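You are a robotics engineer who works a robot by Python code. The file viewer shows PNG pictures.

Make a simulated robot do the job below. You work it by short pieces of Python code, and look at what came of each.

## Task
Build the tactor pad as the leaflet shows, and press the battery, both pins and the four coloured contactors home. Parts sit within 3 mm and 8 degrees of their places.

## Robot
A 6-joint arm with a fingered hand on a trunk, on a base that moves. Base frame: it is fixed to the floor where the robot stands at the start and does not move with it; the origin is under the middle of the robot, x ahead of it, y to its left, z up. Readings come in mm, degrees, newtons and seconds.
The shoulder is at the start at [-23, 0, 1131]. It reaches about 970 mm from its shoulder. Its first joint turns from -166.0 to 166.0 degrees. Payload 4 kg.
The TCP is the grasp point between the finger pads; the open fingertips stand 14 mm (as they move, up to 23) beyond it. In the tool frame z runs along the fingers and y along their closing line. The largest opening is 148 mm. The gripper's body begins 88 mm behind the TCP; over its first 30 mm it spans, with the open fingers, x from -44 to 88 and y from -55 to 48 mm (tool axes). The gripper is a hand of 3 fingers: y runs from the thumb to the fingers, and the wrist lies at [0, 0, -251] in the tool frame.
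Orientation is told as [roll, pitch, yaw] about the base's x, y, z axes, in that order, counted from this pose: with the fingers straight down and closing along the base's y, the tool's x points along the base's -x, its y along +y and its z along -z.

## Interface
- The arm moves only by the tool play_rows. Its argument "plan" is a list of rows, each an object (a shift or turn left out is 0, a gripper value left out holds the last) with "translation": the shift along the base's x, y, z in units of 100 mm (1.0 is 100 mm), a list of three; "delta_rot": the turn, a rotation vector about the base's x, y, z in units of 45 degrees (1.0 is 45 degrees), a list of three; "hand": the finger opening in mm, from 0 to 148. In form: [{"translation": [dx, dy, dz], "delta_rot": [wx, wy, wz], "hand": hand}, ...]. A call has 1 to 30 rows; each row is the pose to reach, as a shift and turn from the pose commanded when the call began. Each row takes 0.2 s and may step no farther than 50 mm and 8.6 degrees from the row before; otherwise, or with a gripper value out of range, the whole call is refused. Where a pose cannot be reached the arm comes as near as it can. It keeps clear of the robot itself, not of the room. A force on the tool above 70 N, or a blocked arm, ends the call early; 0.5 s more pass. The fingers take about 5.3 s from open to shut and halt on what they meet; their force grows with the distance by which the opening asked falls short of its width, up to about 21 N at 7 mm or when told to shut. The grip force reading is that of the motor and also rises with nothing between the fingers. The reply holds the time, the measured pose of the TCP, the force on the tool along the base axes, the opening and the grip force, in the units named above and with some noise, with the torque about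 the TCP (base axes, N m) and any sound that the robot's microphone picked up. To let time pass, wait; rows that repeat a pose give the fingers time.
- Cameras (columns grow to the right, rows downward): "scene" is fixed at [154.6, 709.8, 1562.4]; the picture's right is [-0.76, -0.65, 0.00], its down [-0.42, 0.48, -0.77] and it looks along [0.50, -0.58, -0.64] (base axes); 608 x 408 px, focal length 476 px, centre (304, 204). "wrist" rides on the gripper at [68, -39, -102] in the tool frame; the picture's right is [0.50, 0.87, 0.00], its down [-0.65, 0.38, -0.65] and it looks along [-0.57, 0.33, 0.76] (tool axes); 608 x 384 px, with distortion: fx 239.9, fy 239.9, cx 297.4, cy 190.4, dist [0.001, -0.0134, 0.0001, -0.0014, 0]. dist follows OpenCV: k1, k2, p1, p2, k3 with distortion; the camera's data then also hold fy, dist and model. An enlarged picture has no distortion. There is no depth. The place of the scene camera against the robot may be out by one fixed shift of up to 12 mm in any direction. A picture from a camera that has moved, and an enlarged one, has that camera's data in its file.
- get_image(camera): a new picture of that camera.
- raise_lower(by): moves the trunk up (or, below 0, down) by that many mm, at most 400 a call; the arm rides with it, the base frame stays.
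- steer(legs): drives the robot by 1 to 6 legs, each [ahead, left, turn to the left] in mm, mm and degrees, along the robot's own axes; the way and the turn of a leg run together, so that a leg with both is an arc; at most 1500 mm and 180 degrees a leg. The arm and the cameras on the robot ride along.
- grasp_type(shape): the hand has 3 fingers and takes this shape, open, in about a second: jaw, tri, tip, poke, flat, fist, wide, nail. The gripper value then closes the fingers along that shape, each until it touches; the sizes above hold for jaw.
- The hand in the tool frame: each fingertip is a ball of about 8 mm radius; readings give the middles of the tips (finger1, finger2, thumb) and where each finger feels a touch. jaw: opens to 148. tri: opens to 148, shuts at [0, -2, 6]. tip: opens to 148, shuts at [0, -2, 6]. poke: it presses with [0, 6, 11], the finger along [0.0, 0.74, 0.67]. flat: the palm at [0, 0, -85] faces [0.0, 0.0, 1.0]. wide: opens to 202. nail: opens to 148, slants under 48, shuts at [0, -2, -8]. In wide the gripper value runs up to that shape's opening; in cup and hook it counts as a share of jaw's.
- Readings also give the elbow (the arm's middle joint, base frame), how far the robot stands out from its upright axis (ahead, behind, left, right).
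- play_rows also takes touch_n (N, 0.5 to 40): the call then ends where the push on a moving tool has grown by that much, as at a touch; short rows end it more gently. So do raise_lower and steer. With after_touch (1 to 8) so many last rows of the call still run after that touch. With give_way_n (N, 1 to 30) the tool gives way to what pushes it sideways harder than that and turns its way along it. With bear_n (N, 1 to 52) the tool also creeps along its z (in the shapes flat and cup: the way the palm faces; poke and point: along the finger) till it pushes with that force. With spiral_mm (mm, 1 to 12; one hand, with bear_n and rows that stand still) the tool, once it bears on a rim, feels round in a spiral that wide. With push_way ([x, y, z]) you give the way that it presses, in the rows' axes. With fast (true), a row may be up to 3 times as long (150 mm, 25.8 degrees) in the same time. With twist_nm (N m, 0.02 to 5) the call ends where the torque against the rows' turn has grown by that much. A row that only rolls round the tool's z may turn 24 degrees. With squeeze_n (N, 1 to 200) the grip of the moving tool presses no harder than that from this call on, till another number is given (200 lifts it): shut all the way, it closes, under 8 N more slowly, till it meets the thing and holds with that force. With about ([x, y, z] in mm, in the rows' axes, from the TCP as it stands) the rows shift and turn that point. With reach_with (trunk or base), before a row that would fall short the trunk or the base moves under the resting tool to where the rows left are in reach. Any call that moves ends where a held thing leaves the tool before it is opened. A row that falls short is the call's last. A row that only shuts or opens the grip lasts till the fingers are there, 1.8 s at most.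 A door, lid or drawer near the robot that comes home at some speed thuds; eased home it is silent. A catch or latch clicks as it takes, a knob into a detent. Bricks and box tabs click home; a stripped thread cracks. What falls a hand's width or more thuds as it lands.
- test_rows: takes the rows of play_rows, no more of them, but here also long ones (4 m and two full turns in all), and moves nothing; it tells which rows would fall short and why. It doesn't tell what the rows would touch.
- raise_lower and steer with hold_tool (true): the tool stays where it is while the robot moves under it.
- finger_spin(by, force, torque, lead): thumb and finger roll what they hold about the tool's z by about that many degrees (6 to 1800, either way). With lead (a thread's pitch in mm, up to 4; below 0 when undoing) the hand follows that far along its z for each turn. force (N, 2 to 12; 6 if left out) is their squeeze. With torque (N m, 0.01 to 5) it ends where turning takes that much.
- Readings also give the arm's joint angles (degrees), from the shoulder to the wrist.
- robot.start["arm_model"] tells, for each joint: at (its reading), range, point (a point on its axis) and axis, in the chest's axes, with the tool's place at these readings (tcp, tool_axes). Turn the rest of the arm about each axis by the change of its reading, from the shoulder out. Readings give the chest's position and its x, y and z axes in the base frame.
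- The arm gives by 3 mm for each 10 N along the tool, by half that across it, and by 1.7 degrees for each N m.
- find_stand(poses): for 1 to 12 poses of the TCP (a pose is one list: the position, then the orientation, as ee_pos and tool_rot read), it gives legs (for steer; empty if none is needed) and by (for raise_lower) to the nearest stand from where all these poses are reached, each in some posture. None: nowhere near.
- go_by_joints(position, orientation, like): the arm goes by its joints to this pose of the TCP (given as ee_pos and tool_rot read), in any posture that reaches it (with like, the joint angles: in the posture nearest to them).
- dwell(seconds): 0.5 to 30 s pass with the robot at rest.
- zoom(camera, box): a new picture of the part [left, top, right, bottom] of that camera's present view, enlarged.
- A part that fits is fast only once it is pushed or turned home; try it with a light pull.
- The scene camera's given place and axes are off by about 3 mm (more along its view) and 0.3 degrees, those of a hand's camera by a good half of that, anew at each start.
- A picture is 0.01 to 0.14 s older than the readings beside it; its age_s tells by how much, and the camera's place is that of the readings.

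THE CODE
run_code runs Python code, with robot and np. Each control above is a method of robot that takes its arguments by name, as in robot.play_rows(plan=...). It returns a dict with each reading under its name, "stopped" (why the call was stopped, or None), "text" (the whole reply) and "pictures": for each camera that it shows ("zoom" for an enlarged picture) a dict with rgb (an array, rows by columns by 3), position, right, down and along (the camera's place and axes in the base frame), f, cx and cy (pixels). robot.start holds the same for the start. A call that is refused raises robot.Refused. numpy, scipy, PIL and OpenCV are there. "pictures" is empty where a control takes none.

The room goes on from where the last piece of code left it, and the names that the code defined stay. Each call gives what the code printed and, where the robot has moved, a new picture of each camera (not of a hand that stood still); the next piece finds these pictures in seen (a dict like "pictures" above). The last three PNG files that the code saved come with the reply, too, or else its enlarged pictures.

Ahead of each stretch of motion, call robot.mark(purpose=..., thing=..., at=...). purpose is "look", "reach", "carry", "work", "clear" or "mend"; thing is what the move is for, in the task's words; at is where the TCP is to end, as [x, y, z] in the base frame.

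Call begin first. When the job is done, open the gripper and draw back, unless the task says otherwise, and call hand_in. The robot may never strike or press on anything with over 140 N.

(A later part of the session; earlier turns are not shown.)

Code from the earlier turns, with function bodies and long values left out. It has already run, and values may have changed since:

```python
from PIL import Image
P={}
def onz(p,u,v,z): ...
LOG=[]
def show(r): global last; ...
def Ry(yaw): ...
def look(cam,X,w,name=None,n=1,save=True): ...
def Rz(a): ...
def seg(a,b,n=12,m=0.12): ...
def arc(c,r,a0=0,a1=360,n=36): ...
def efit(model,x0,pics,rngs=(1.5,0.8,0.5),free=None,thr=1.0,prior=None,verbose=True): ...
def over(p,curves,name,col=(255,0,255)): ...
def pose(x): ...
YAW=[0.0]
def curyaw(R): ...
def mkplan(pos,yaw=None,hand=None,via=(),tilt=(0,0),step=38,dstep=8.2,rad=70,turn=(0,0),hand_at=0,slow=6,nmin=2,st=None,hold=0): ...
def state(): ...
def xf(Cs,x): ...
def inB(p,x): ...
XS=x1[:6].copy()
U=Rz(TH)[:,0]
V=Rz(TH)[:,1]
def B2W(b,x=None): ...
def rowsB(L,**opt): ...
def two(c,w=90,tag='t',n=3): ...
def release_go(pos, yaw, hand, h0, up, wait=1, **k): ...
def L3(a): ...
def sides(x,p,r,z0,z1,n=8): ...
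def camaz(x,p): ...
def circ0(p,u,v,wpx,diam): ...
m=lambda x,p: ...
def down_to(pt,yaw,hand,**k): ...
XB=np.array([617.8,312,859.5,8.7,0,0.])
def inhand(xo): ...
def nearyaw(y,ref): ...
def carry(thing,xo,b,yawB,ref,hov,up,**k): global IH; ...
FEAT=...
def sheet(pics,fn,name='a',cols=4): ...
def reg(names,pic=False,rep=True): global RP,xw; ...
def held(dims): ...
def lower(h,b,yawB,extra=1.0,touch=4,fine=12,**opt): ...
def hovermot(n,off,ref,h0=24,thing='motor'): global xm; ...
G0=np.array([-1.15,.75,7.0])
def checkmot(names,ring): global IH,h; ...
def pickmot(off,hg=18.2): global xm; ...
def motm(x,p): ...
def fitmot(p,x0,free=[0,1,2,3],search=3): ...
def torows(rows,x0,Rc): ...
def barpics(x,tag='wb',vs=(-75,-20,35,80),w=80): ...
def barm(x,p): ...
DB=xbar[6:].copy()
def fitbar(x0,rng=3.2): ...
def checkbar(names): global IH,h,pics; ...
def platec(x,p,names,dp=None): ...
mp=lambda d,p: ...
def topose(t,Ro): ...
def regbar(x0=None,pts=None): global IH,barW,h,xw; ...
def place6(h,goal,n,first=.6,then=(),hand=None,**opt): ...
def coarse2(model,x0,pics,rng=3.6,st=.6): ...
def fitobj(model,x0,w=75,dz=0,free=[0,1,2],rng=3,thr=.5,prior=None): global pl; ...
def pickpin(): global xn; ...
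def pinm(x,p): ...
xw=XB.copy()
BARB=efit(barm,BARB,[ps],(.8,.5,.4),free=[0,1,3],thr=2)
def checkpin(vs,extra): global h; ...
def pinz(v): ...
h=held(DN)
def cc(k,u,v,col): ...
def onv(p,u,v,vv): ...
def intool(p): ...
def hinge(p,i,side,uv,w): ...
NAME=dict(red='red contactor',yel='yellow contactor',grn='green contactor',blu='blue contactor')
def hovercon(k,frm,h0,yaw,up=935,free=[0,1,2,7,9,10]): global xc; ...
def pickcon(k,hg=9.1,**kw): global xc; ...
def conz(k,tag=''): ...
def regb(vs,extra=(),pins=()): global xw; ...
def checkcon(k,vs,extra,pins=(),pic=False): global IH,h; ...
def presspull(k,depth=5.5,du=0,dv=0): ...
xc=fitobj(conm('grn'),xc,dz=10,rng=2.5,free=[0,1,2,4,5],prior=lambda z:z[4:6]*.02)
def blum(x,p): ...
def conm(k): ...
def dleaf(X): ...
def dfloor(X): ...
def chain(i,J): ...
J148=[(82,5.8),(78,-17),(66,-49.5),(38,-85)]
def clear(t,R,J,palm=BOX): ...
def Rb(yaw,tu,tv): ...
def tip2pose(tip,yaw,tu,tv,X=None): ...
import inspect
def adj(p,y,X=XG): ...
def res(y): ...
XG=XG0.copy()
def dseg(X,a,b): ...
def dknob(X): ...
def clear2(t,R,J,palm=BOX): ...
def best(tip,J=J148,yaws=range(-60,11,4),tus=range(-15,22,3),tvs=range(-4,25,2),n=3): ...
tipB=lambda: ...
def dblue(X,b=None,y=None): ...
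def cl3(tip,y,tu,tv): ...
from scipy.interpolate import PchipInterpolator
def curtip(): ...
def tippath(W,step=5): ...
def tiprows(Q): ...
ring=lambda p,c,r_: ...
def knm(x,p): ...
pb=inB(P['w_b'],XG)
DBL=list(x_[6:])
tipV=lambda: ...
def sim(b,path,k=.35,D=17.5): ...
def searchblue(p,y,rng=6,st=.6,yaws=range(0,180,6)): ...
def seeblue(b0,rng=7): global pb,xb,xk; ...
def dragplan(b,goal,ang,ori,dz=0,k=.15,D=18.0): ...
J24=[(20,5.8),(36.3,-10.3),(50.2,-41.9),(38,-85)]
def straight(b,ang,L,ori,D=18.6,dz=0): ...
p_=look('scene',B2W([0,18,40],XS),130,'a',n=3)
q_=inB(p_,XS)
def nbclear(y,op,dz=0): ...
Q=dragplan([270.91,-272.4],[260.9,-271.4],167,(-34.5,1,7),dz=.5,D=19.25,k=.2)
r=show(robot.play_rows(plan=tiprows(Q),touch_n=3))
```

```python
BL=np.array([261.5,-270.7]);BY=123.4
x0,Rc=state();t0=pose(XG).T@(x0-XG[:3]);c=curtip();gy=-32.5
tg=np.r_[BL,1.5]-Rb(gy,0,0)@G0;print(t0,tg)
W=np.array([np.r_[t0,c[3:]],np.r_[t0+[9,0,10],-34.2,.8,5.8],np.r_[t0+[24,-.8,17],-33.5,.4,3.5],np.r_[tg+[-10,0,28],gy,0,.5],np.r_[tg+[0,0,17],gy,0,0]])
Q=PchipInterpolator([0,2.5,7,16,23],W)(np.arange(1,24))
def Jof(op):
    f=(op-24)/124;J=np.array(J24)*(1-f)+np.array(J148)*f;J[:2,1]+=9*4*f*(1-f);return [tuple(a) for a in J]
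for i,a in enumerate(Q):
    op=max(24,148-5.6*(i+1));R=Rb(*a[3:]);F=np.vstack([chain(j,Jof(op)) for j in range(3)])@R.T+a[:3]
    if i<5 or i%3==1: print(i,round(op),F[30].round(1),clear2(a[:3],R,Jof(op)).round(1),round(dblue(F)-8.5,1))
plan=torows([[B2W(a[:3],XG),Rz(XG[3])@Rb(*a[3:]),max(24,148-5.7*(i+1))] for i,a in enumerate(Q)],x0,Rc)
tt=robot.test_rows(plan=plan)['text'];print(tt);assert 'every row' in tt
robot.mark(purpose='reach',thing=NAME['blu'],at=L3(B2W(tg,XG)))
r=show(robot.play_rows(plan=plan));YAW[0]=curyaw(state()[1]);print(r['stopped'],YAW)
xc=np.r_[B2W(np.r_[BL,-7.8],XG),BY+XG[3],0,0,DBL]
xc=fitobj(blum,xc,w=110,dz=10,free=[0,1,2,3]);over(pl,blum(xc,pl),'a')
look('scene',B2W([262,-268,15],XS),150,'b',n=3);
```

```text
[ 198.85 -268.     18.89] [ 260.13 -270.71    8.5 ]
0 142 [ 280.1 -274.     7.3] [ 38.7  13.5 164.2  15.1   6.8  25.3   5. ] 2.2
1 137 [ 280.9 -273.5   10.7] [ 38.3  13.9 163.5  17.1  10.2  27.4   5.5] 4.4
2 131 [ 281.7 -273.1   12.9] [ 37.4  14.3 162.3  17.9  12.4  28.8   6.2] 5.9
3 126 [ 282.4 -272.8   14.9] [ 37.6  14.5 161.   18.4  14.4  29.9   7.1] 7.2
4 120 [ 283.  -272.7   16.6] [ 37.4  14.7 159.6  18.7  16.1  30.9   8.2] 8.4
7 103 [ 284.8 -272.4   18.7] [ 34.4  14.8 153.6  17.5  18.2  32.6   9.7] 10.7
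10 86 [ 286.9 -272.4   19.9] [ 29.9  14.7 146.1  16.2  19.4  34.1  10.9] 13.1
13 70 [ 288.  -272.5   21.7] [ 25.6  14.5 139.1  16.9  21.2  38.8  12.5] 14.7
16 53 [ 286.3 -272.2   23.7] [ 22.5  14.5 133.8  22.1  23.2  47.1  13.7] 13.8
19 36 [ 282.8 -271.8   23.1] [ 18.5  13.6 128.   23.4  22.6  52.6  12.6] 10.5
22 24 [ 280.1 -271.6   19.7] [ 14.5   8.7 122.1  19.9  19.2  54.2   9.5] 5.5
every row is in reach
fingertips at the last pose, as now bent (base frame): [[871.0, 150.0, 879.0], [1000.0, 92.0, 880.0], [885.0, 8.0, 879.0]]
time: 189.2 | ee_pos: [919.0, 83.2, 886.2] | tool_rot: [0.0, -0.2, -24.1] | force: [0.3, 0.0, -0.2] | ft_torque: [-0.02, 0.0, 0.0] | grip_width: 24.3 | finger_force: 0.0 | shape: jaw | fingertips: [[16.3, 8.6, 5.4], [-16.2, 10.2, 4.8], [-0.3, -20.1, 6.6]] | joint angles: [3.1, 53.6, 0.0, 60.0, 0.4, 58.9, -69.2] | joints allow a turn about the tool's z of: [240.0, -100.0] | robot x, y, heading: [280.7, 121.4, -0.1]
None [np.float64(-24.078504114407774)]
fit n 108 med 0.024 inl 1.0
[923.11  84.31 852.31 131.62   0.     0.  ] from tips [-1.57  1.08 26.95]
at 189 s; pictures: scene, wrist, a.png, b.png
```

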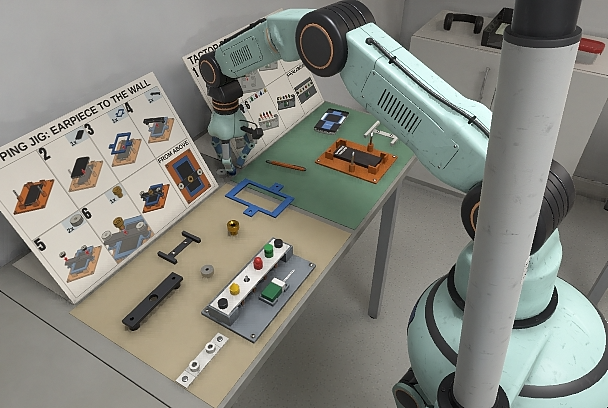

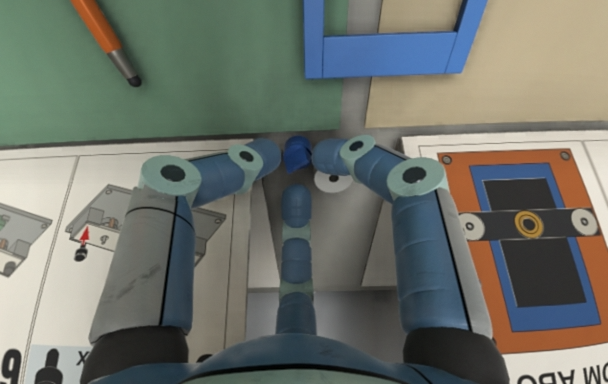

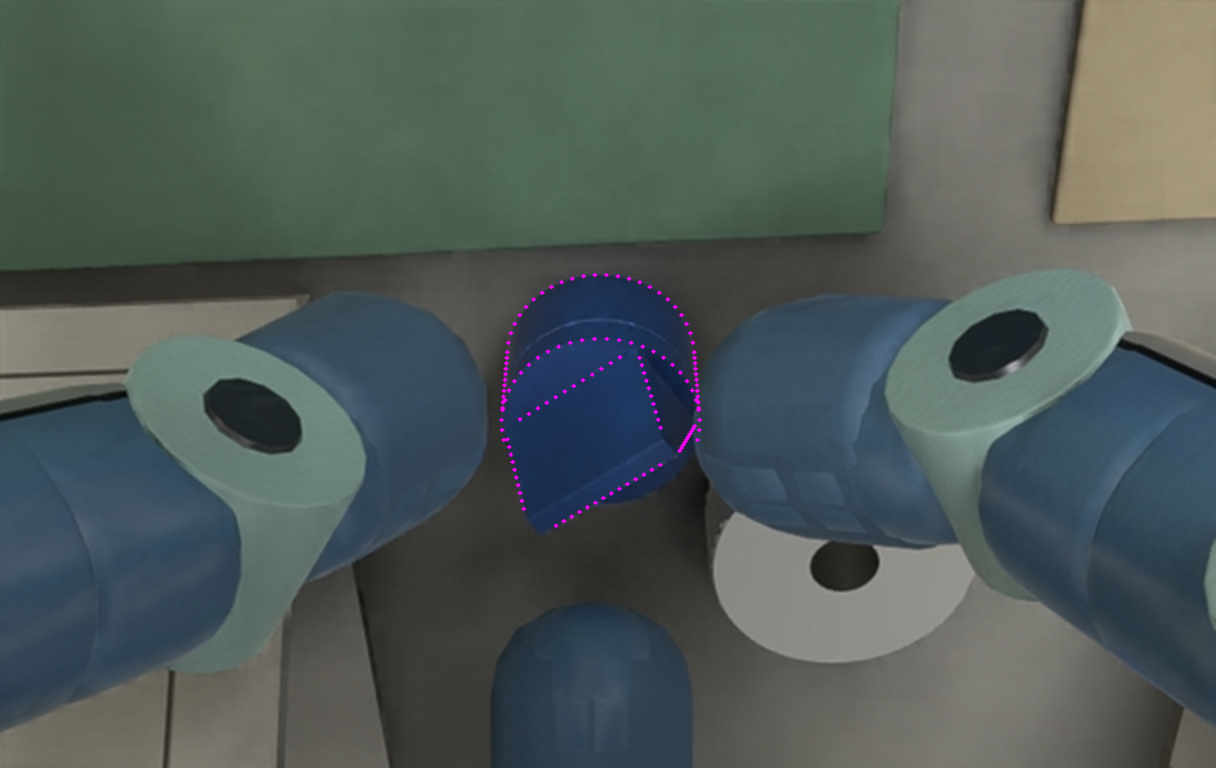

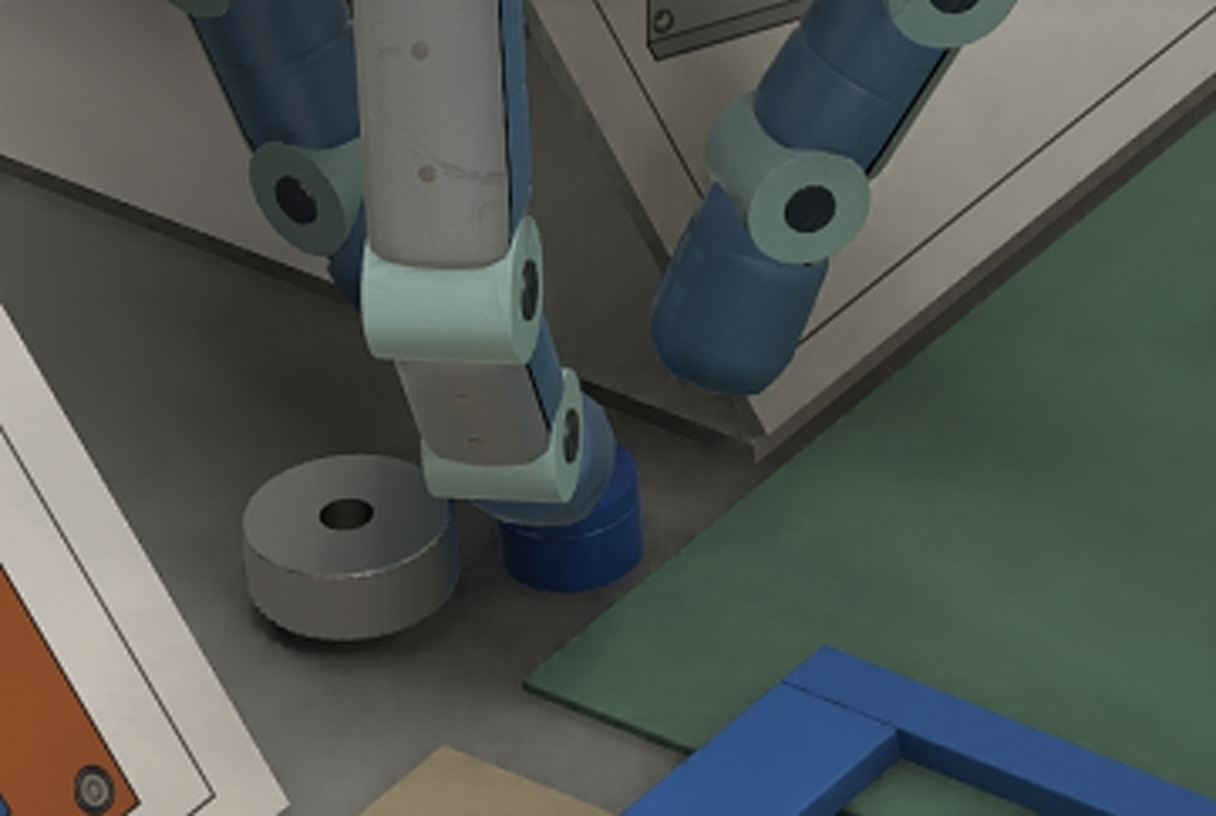

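```python
x,R=state();d=xc[:3]+[0,0,9.6]-(x+R@G0);d=np.array([d@U-.6,d@V,d[2]]);print(d)
r=rowsB([(d[0]*min(1,f*2.5),d[1]*min(1,f*2.5),d[2]*f) for f in(.25,.5,.72,.88,1)],touch_n=3);print(r['stopped'])
x,R=state();xc[:3]=x+R@(G0+[0,0,9.6]);xc=fitobj(blum,xc,w=100,dz=10,free=[0,1,2,3]);over(pl,blum(xc,pl),'a')
look('scene',B2W([262,-268,8],XS),130,'b',n=3);
```

```text
[  1.42   0.01 -17.34]
time: 190.5 | ee_pos: [920.3, 83.7, 868.6] | tool_rot: [0.1, -0.2, -24.1] | force: [0.8, 0.0, -0.9] | ft_torque: [0.02, 0.01, 0.0] | grip_width: 24.2 | finger_force: 0.0 | shape: jaw | fingertips: [[16.9, 10.4, 6.6], [-17.1, 10.4, 5.9], [-0.3, -20.1, 6.6]] | joint angles: [3.1, 55.2, 0.0, 59.6, 0.4, 57.6, -69.2] | joints allow a turn about the tool's z of: [240.0, -100.0] | robot x, y, heading: [280.7, 121.4, -0.1]
TCP B [ 263.83 -269.72    9.28] [  0.03  -0.55 -32.65]
None
fit n 127 med 0.044 inl 1.0
[922.39  85.53 851.05 131.78   0.     0.  ] from tips [-0.31  1.33 10.5 ]
at 191 s; pictures: scene, wrist, a.png, b.png
```

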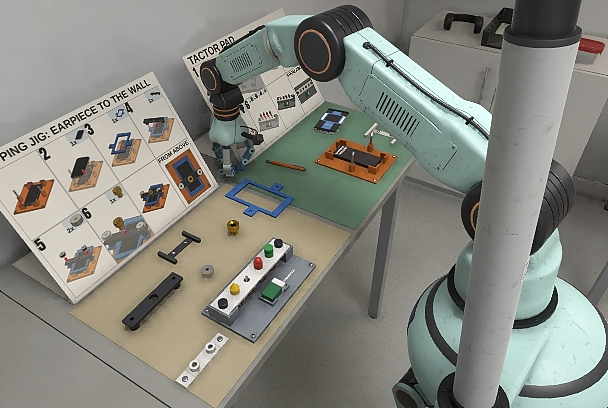

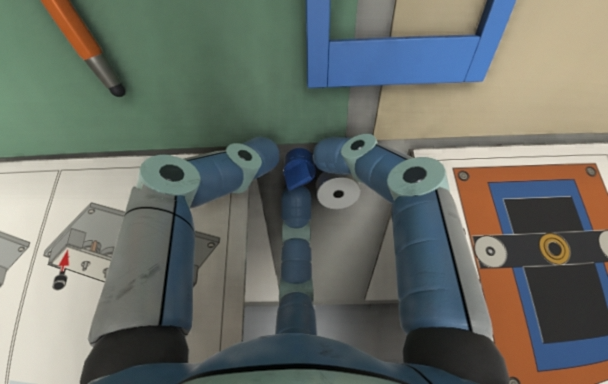

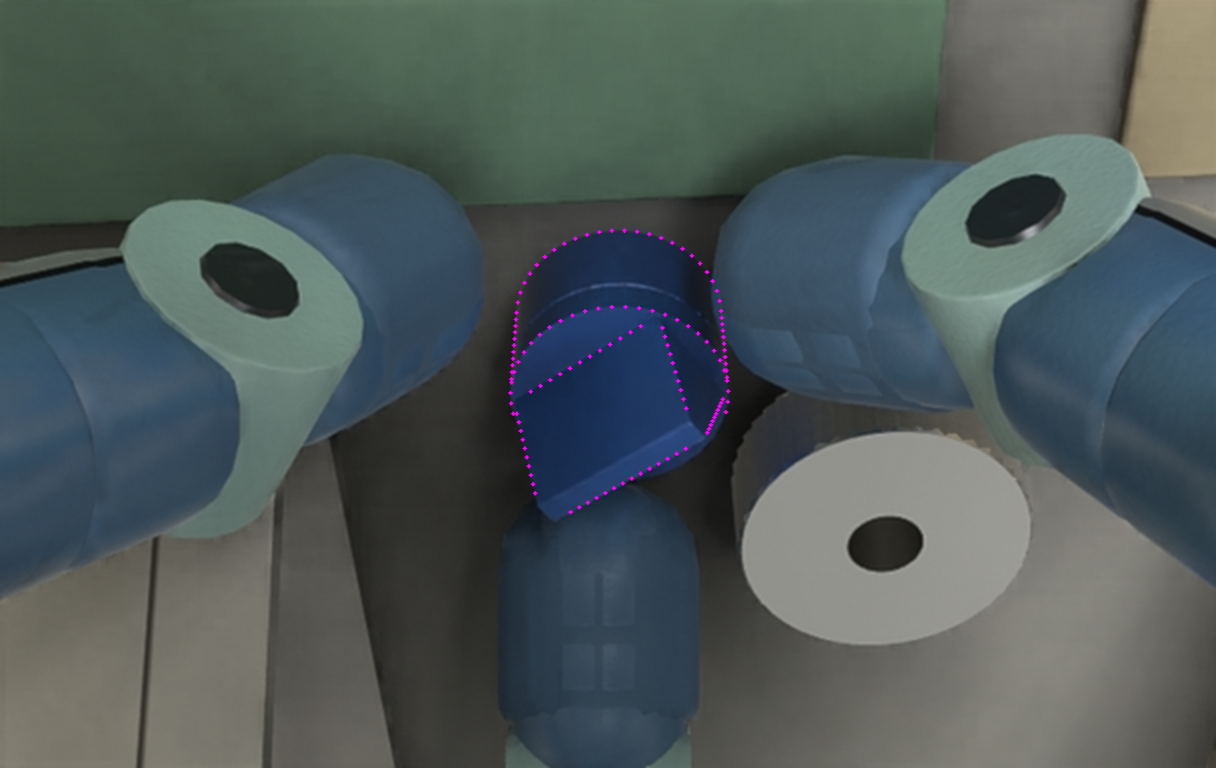

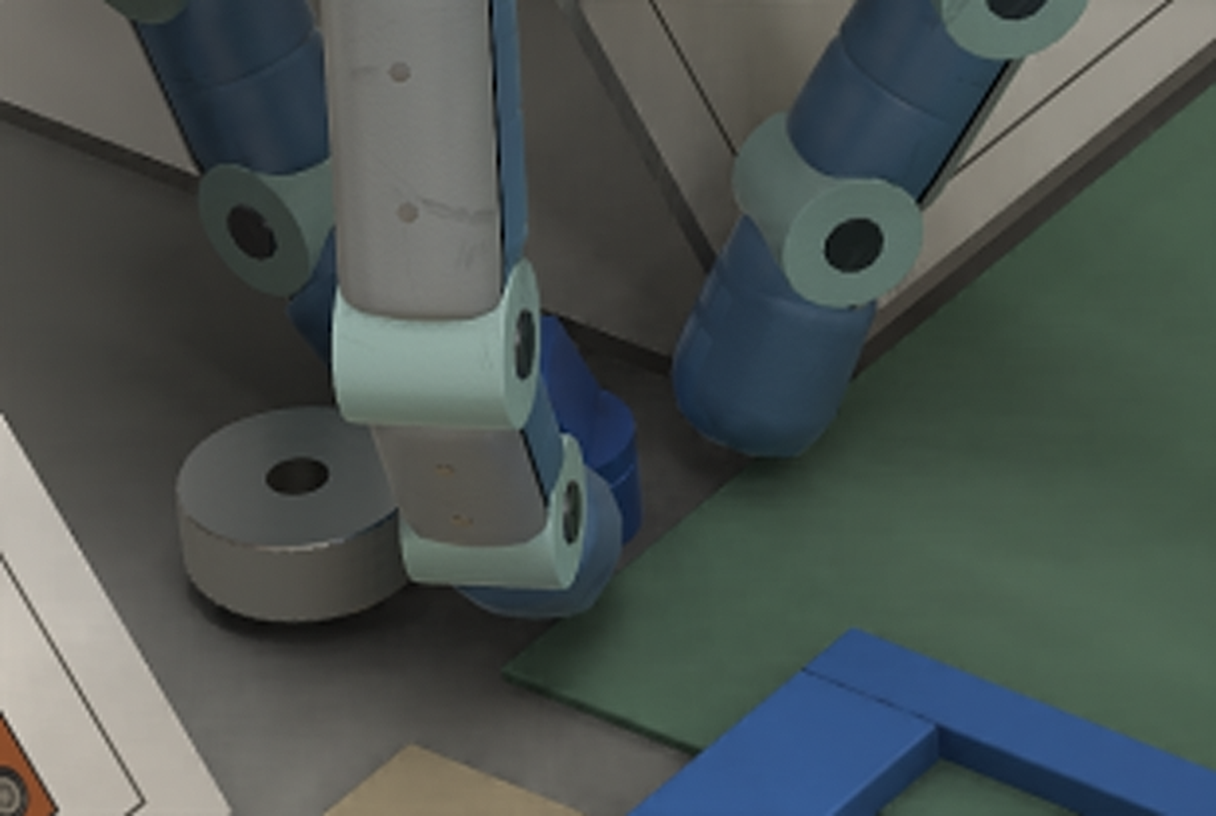

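```python
r=rowsB([(.2,.6,-.6),(.2,.6,-.6,0,0),(.2,.6,-.6,0,0)],squeeze_n=12)
x,R=state();xc[:3]=x+R@(G0+[0,0,9.6]);xc=fitobj(blum,xc,w=80,dz=10,rng=1.5,free=[0,1,2,3,4,5],prior=lambda z:z[4:6]*.02);over(pl,blum(xc,pl),'a')
print(inhand(xc)[2])
```

```text
time: 191.8 | ee_pos: [919.5, 83.8, 867.9] | tool_rot: [0.1, -0.2, -24.1] | force: [-0.3, 0.5, -0.2] | mean force: [-0.14, -0.19, 0.07] | ft_torque: [0.01, 0.02, 0.01] | grip_width: 15.7 | finger_force: 12.4 | shape: jaw | fingertips: [[11.3, 6.5, 4.8], [-13.4, 7.4, 4.9], [-0.5, -12.8, 5.1]] | touch: [[7.6, 3.9, 4.6], [-8.1, 5.0, 5.0], [-0.5, -7.7, 4.6]] | joint angles: [3.0, 55.2, 0.0, 59.8, 0.4, 57.4, -69.2] | joints allow a turn about the tool's z of: [240.0, -100.0] | robot x, y, heading: [280.7, 121.4, -0.1]
TCP B [ 263.88 -268.55    8.18] [ -0.13  -0.49 -32.59]
fit n 52 med 0.025 inl 1.0
[921.08  85.37 852.63 136.96  -0.22  -0.41] from tips [ 0.19 -0.31  7.81]
160.99597849269568
at 192 s; pictures: scene, wrist, a.png
```

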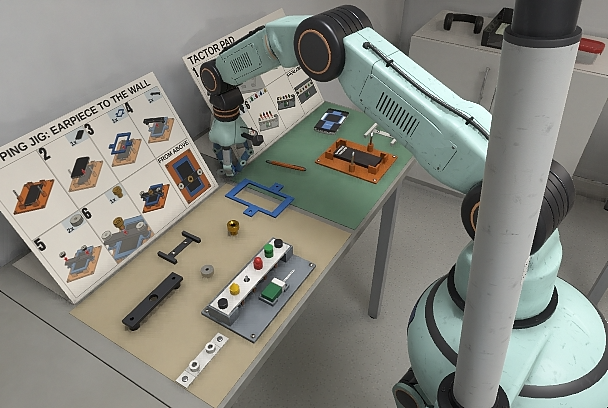

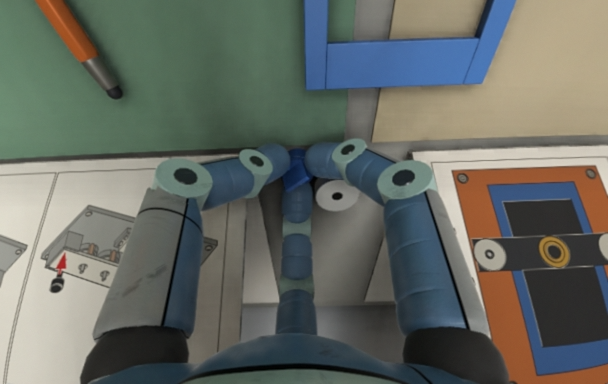

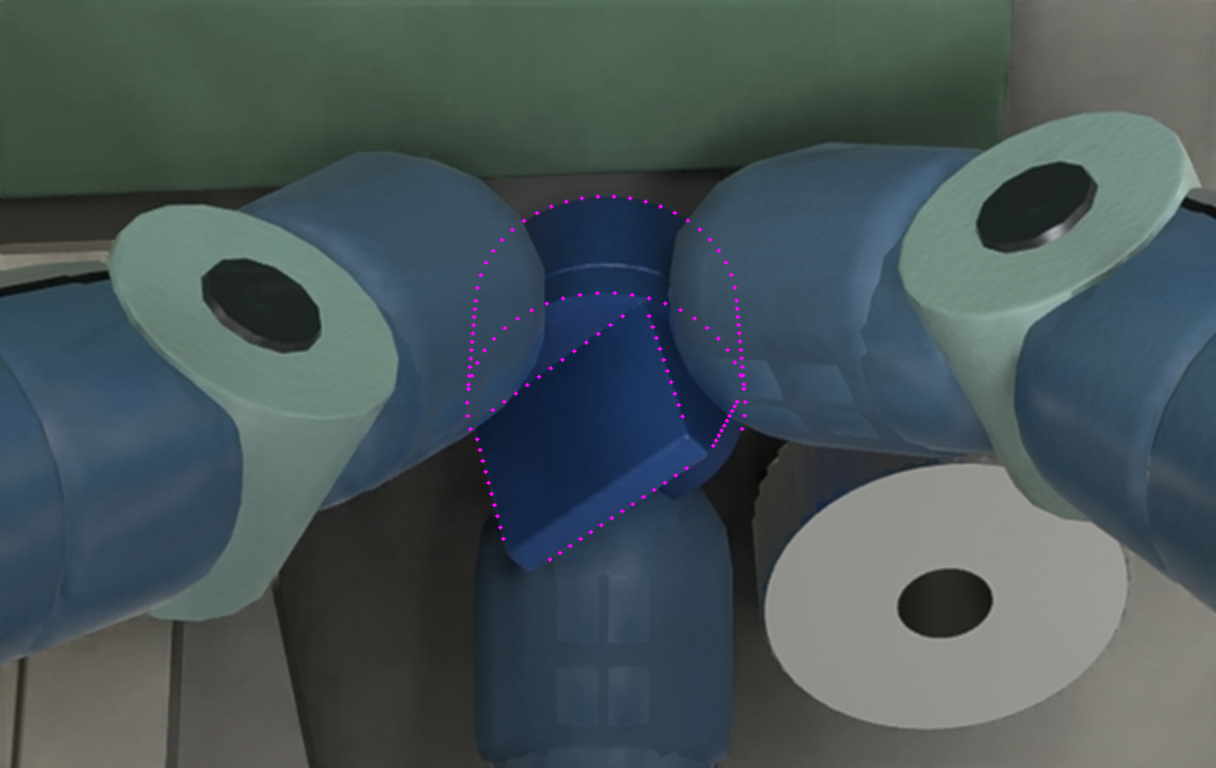

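```python
for y in(-161,-158,-156,19,22,24): print(y,nbclear(y,10,-.2),nbclear(y,19),nbclear(y,21),nbclear(y,23))
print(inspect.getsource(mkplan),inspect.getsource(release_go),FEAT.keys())
for l in LOG:
    if 'snap' in l['text']: print(l['time'],l['ee_pos'],l['tool_rot'],l['force'],l['fingertips'])
```

```text
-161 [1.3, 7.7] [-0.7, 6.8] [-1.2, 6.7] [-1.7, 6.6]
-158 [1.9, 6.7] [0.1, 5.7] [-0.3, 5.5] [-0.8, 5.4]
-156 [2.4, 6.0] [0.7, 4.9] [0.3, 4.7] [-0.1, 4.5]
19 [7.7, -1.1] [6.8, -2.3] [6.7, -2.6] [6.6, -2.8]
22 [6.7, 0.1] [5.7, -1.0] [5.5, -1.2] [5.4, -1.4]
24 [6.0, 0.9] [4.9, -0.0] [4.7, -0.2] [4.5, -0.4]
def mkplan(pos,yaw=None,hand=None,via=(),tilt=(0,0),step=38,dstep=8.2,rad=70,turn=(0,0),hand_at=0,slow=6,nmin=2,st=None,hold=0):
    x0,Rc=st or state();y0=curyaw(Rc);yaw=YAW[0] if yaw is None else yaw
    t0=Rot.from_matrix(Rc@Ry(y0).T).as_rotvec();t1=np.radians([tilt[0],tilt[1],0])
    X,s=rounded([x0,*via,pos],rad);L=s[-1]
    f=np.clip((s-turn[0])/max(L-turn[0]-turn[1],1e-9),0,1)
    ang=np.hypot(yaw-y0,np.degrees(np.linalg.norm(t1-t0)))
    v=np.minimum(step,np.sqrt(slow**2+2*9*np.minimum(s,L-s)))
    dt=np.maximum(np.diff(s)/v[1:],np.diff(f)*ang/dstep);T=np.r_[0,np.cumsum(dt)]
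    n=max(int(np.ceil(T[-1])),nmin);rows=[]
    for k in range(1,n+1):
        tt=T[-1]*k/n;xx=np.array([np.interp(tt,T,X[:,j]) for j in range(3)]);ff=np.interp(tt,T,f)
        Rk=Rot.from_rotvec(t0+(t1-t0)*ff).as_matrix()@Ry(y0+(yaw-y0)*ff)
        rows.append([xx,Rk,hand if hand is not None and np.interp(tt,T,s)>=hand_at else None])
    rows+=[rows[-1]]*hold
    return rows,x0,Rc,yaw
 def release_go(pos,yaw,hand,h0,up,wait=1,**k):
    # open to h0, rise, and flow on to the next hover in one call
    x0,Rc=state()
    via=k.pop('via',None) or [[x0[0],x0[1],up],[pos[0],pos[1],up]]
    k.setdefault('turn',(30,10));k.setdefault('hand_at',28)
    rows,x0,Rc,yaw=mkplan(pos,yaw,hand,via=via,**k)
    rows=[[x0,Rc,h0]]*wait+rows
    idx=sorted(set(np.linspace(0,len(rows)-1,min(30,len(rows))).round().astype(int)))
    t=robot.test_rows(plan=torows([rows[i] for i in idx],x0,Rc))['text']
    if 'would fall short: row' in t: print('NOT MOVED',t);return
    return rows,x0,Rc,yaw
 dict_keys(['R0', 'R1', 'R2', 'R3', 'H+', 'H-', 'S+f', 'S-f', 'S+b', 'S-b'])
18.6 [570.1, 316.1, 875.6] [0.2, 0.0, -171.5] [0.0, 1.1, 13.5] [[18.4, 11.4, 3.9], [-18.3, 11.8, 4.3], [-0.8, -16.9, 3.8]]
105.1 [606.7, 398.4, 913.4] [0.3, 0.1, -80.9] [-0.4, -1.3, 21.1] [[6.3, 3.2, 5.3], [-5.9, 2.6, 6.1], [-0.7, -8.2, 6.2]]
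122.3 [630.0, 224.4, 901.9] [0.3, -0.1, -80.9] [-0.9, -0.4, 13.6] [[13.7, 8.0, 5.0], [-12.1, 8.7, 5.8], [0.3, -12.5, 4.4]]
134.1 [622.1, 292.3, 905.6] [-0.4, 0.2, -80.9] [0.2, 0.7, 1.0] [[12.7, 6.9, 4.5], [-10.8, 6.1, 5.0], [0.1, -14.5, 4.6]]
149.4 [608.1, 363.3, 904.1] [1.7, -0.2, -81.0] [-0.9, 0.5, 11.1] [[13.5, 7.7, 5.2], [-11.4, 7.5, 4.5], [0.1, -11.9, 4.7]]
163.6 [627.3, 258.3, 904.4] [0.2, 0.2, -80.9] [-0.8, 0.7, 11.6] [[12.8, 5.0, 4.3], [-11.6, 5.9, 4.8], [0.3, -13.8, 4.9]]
at 192 s; pictures: none, as the robot has not moved
```

```python
x,R=state();IH=inhand(xc);yw=nearyaw(1.5+XB[3]-IH[2],-150);e=B2W([0,18.2,30.7],XB)-Ry(yw)@IH[0];print(yw,e)
v1=x-22*U+[0,0,50];v2=x-70*U+45*V;v2[2]=952
r=carry(NAME['blu'],xc,[0,18.2,30.7],1.5,-150,20,952,via=[v1,v2,[e[0],e[1],955]],rad=30,step=28,turn=(55,15))
assert r is not None
checkcon('blu',[18,54,-18],['S+f'],[88],pic=True)
```

```text
-150.7959784926957 [615.67 330.84 905.01]
time: 196.3 | ee_pos: [615.8, 328.8, 925.2] | tool_rot: [-0.1, -0.1, -150.8] | force: [0.1, 0.0, -1.2] | ft_torque: [0.01, 0.02, -0.01] | grip_width: 15.7 | finger_force: 11.8 | shape: jaw | fingertips: [[11.3, 6.5, 4.8], [-13.4, 7.4, 4.9], [-0.5, -12.8, 5.1]] | touch: [[7.3, 4.5, 5.0], [-8.0, 4.9, 5.8], [0.1, -8.1, 4.6]] | joint angles: [-30.8, 20.3, 0.0, 121.5, -6.7, 32.1, 97.0] | joints allow a turn about the tool's z of: [70.0, -270.0] | robot x, y, heading: [280.7, 121.4, -0.1]
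TCP [617.19 329.81 924.55] [  -0.17    0.12 -150.72] err [ 1.52 -1.03 -0.47]
fit n 85 med 0.02 inl 0.87
base [618.78 311.93 859.1    9.23   0.15   0.12] TCP in B [ 1.19 18.1  65.39] [   0.02    0.15 -159.95]
fit n 52 med 0.033 inl 1.0
wrist [ 0.3  17.07 50.    1.41  0.13 -0.39]
tips centre [-0.3  16.36 58.39] scene at that z [ 0.09 17.15 50.  ]
at 196 s; pictures: scene, wrist, reg.png, a.png
```

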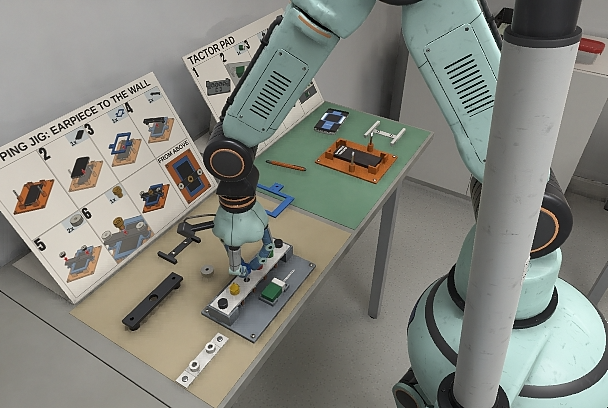

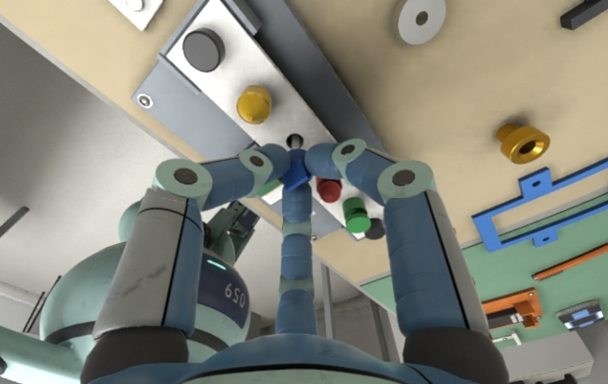

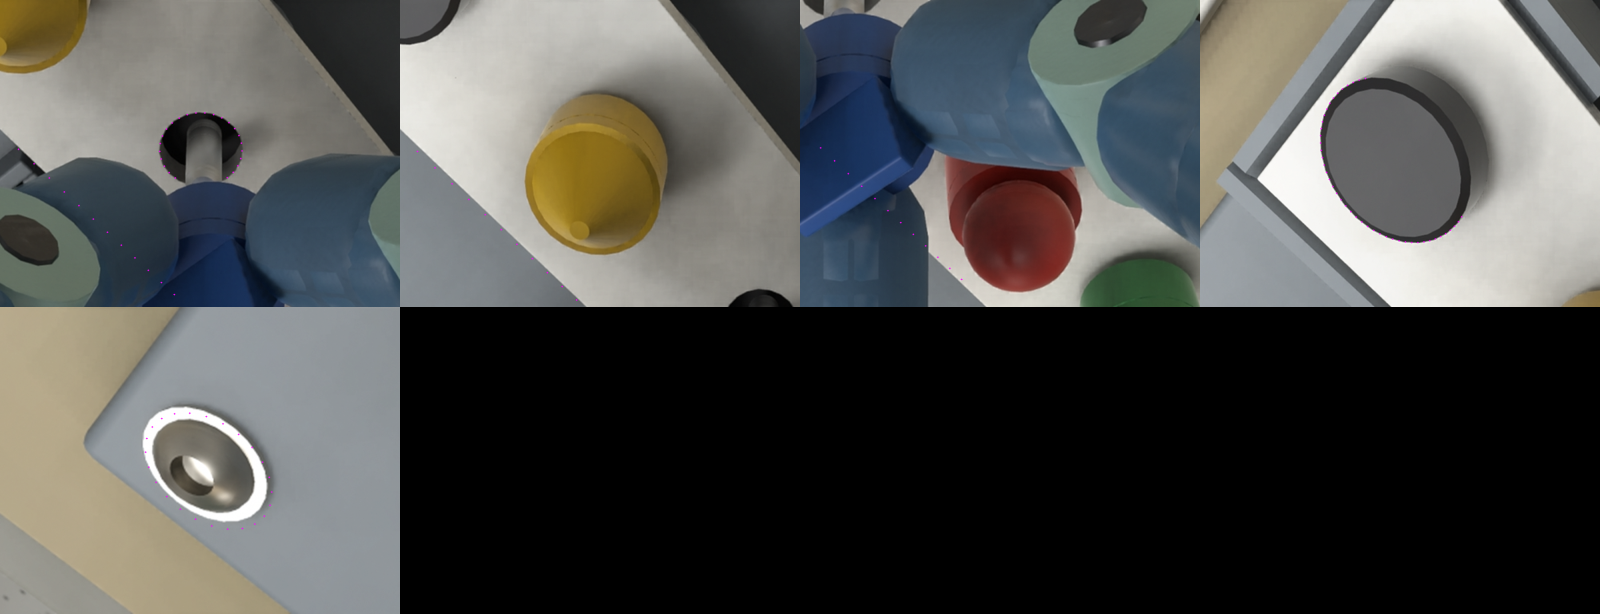

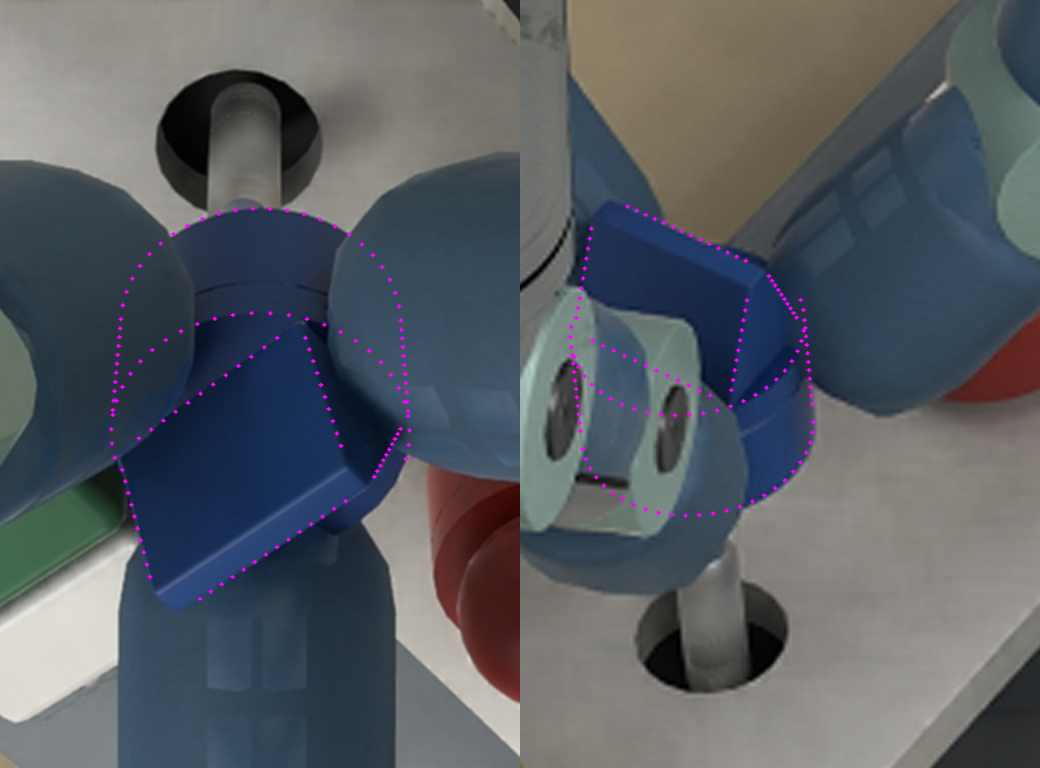

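```python
pw=inB(P['tw'],xw);ps=inB(P['ts'],XS);pw['occ']=ps['occ']=[]
shm=lambda x,p:xf(sides(x,p,2.5,-1,5.5,10),x)
print(efit(shm,np.r_[0,18,27.4,0,0,0],[pw,ps],(.9,.6,.4,.3),free=[0,1],thr=.5),BARB)
hm=lambda x,p:xf([arc([0,0,0],DB[4],camaz(x,p)-120,camaz(x,p)+120,30)],x)
for p_ in(pw,ps): p_.pop('_c',None);print('hole',efit(hm,np.r_[0,18,27.4,0,0,0],[p_],(.9,.6,.4,.3),free=[0,1],thr=.5)[:2])
print(list(P.keys()))
```

```text
fit n 40 med 0.059 inl 1.0
[-0.14 18.31 27.4   0.    0.    0.  ] [-0.48  0.51 27.4   0.    0.    0.   20.01 99.    5.    4.55  5.93]
fit n 30 med 0.015 inl 1.0
hole [-0.49 18.52]
fit n 30 med 0.035 inl 1.0
hole [-0.07 18.51]
['s_base', 's_mot', 'w0', 's_bat', 's_hold', 'w_bat', 's_rob', 'w_top', 'w1_blue', 'w1_mot', 'w1_leaf', 'w1_bat', 'w1_jig', 's_jig', 'w1_bar', 'w1_frame', 'w2_bat', 's2_hand', 'w2_jig', 'w2_tips', 'w2_frame', 's2_tips', 'w3_bat', 's3_bat', 'w4_bat', 'w5_bat', 's5_bat', 'w5_a', 'w5_b', 'w5_c', 'w5_bat2', 'w5_mot', 'r0', 'r1', 'r2', 'w6', 's6', 'a', 'tw', 'ts', 'wA', 'sA', 'w_pins', 'w_yel', 'w_bar', 'wM', 'sB', 'w_red', 'w_grn', 'w_gap2', 'wB', 'w_grn2', 'w_red2', 'w_grn3', 'w_bar2', 's_bar', 'wb0', 'wb1', 'wb2', 'wb3', 'w_red3', 'w_gap3', 's_pins', 'wN', 'wO', 'w_yel2', 'w_red4', 'w_red5', 'w_grn4', 'w_red6', 's_red', 's_grn', 's_yel', 's_gap', 's_hand', 'w_blue3', 'w_g1', 's_g1', 'b', 'c', 'w_g2', 'w_b', 'w_k']
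at 196 s; pictures: none, as the robot has not moved
```

```python
Image.fromarray(P['w_top']['big']).save('a.png');Image.fromarray(P['w1_leaf']['big']).save('b.png')
z=robot.zoom(camera='scene',box=[255,50,335,120])['pictures']['zoom'];Image.fromarray(z['rgb']).resize((1216,816),Image.LANCZOS).save('c.png')
```

```text
at 196 s; pictures: a.png, b.png, c.png
```

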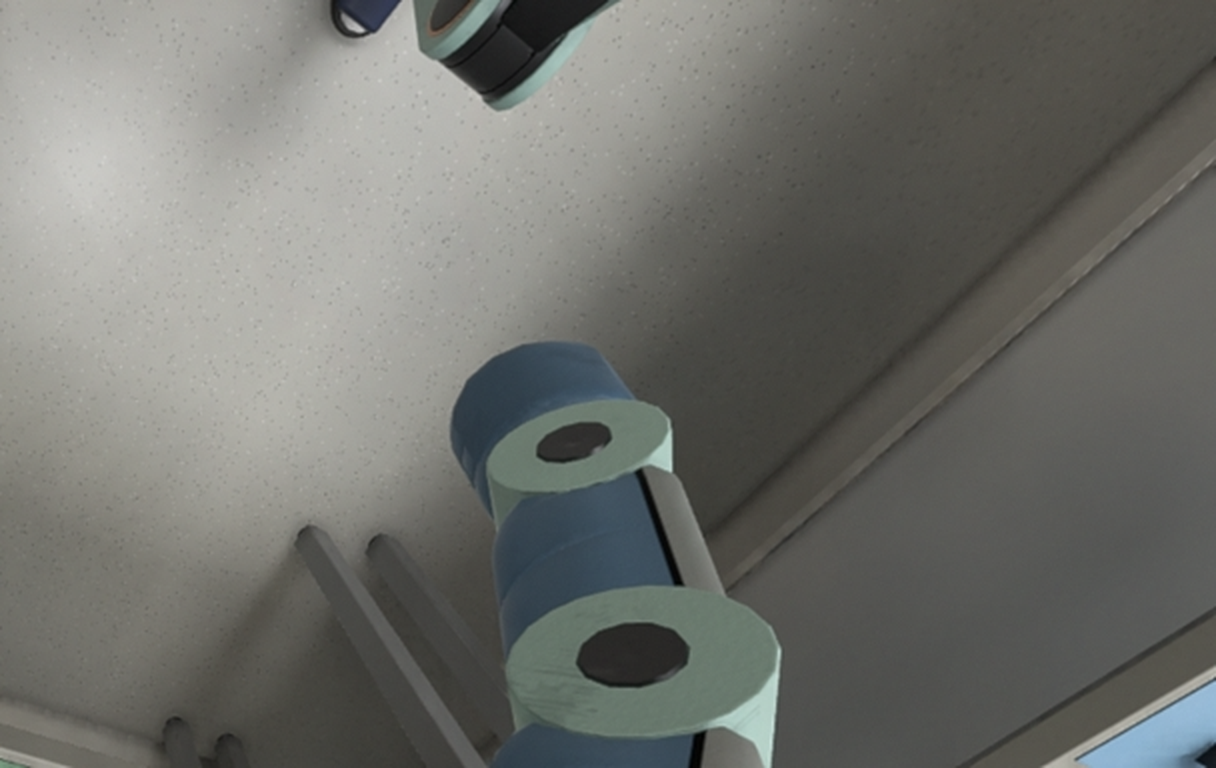

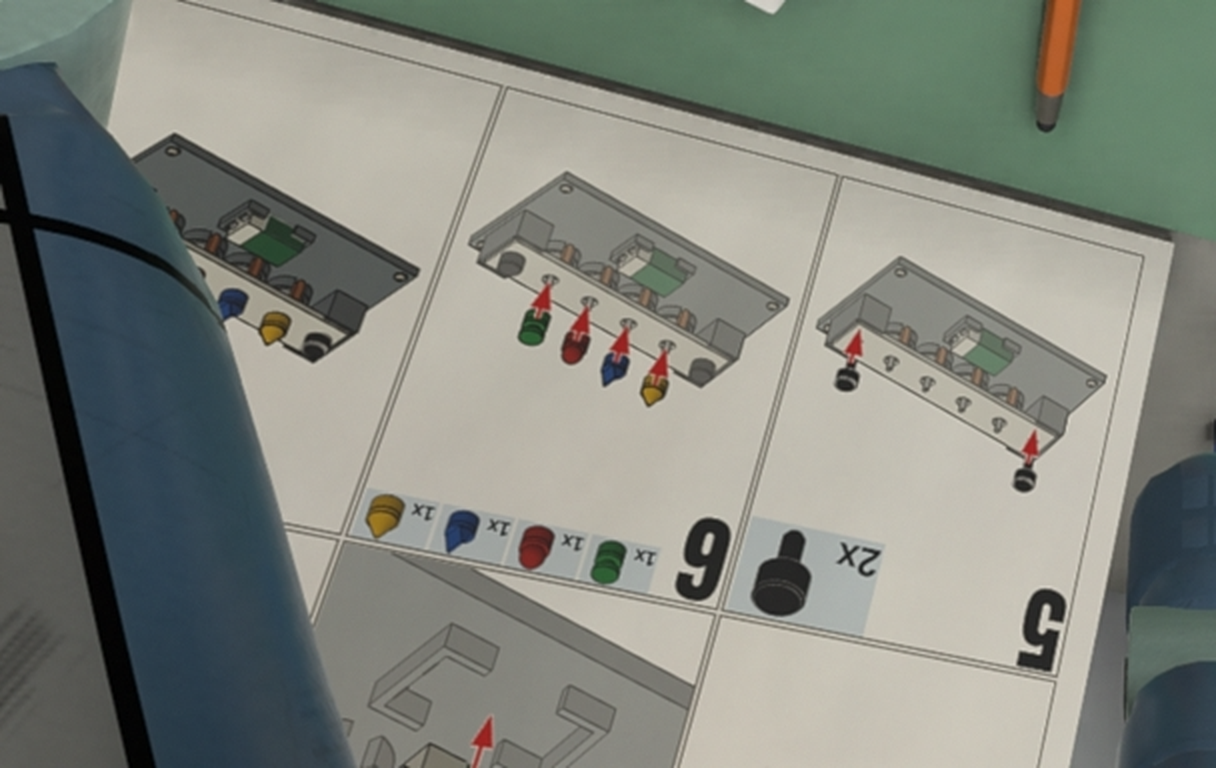

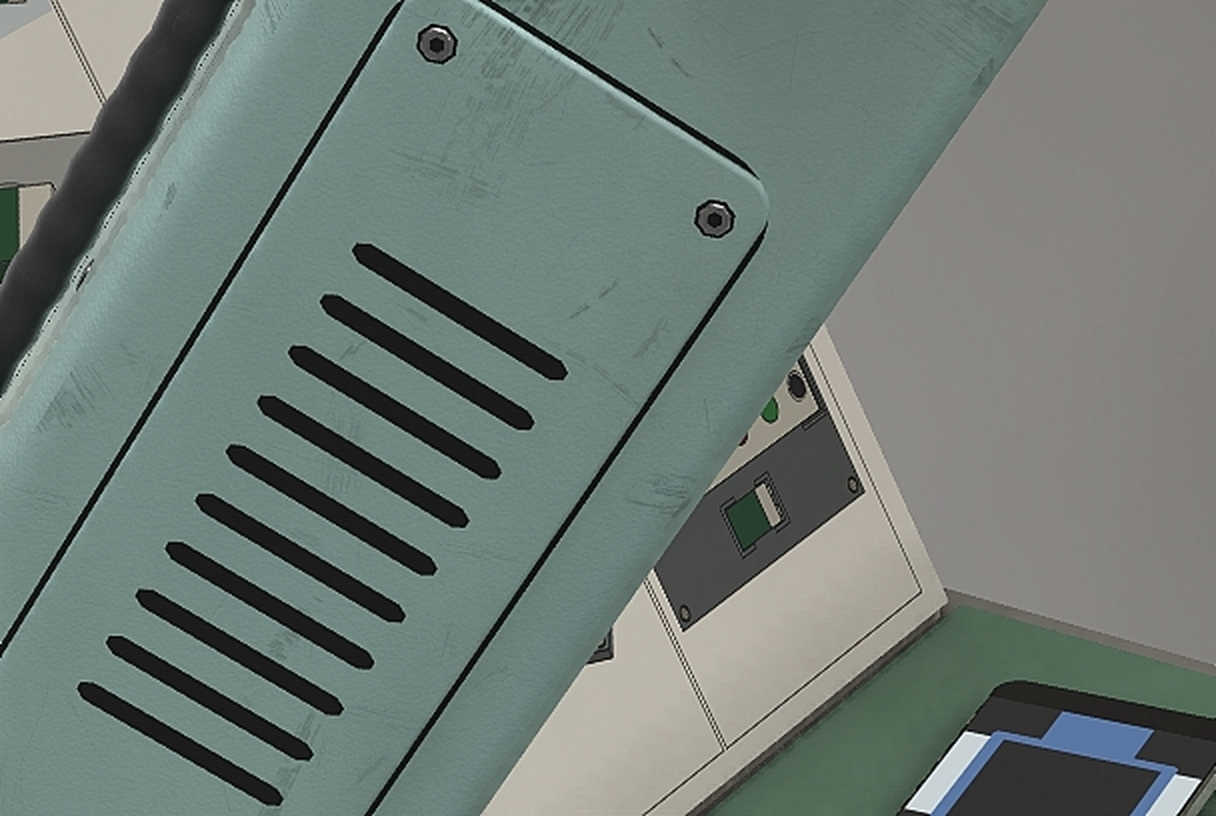

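```python
h[:2]=[.2,17.1]
r=lower(h,[-.3,18.25,30.9],1.4,extra=0,touch=6,fine=9);print(r['stopped'])
checkcon('blu',[18,54,-18],[],[88]);conz('blu')
```

```text
shift [ -0.5    1.15 -19.1 ] -0.013907325806030713
time: 198.2 | ee_pos: [615.4, 330.8, 906.1] | tool_rot: [-0.1, 0.0, -150.7] | force: [0.6, -0.8, 1.5] | ft_torque: [0.02, 0.0, 0.0] | grip_width: 15.5 | finger_force: 11.8 | shape: jaw | fingertips: [[11.3, 6.5, 4.8], [-13.4, 7.4, 4.9], [-0.1, -14.4, 5.4]] | touch: [[7.6, 3.5, 5.5], [-8.1, 4.4, 4.8], [-0.1, -7.3, 6.7]] | joint angles: [-30.9, 22.9, 0.0, 121.7, -7.3, 29.5, 97.8] | joints allow a turn about the tool's z of: [70.0, -270.0] | robot x, y, heading: [280.7, 121.4, -0.1]
TCP B [ 2.11 21.34 48.38] [  -0.03    0.13 -160.01]
None
fit n 50 med 0.015 inl 0.96
base [621.91 313.7  860.73  10.57   0.15   0.12] TCP in B [-0.79 20.12 46.75] [  -0.03    0.13 -161.34]
fit n 62 med 0.03 inl 1.0
wrist [-1.95 19.16 31.31 -1.3  -1.1  -0.94]
tips centre [-2.37 18.97 39.75] scene at that z [-0.52 19.09 31.31]
 z by scene 33.47
at 198 s; pictures: scene, wrist, a.png
```

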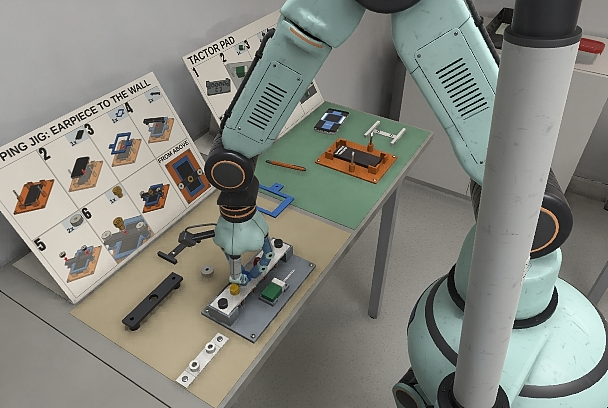

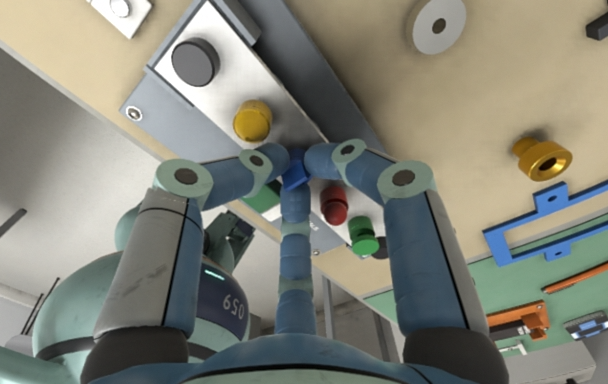

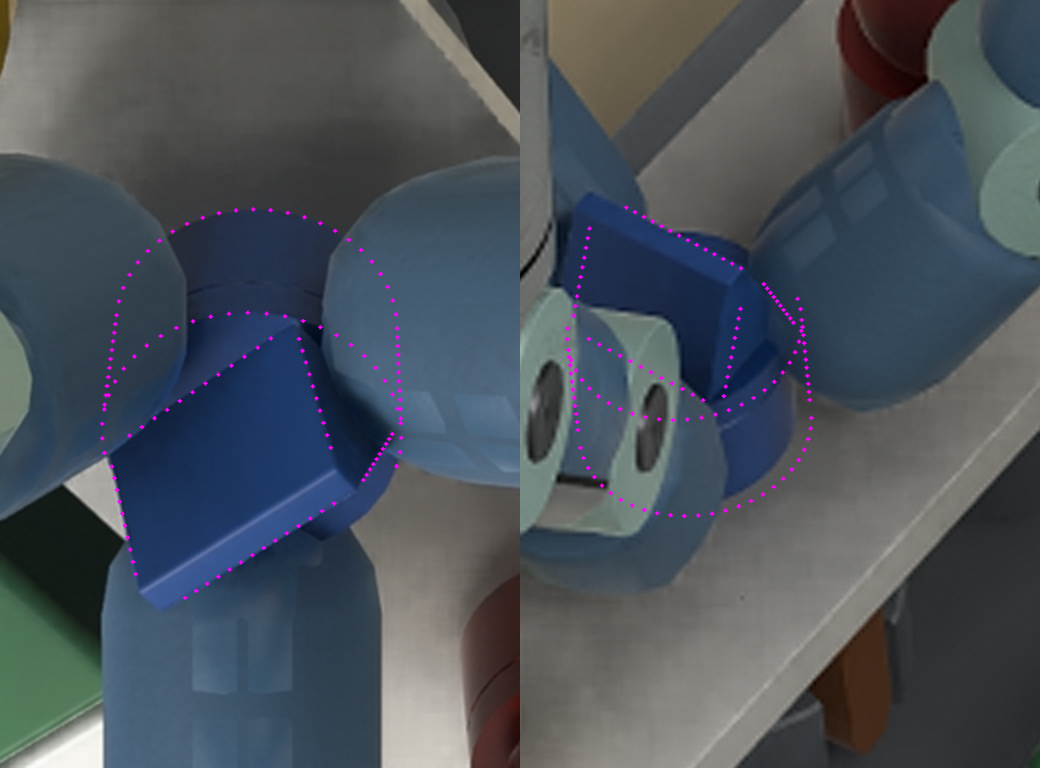

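```python
xw=np.array([620.3,313.2,860.3,9.2,.15,.12]);h[:6]=[-.3,18.7,31.5,.5,0,0]
print(presspull('blu',6,0,-.5))
```

```text
time: 199.5 | ee_pos: [616.7, 330.1, 904.5] | tool_rot: [-0.2, 0.1, -150.8] | force: [-1.4, -0.5, 11.9] | mean force: [0.4, -0.28, 11.09] | ft_torque: [-0.01, 0.06, 0.04] | grip_width: 15.5 | finger_force: 12.2 | shape: jaw | fingertips: [[11.3, 6.5, 4.8], [-13.4, 7.4, 4.9], [-0.1, -14.4, 5.4]] | touch: [[7.8, 4.3, 4.6], [-7.8, 4.4, 5.6], [0.0, -8.3, 5.2]] | joint angles: [-30.8, 23.1, 0.0, 121.8, -7.3, 29.0, 97.7] | joints allow a turn about the tool's z of: [70.0, -270.0] | robot x, y, heading: [280.7, 121.4, -0.1] | heard: snap
TCP B [-1.2  19.44 44.35] [  -0.12    0.19 -159.94]
pressed z by scene 29.97
time: 200.4 | ee_pos: [614.7, 329.5, 905.7] | tool_rot: [-0.1, -0.1, -150.7] | force: [0.5, 0.6, -2.0] | mean force: [-0.28, -0.05, -1.46] | ft_torque: [0.02, -0.01, 0.01] | grip_width: 15.3 | finger_force: 11.6 | shape: jaw | fingertips: [[11.3, 6.5, 4.8], [-13.4, 7.4, 4.9], [-0.1, -14.4, 5.4]] | touch: [[8.3, 4.4, 4.7], [-8.1, 3.8, 4.7], [0.4, -9.1, 5.4]] | joint angles: [-30.8, 22.8, 0.0, 121.8, -7.2, 29.4, 97.7] | joints allow a turn about the tool's z of: [70.0, -270.0] | robot x, y, heading: [280.7, 121.4, -0.1]
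TCP B [-1.39 18.51 46.01] [  -0.09   -0.01 -159.9 ]
pulled z by scene 30.07
False
at 200 s; pictures: scene, wrist, a.png
```

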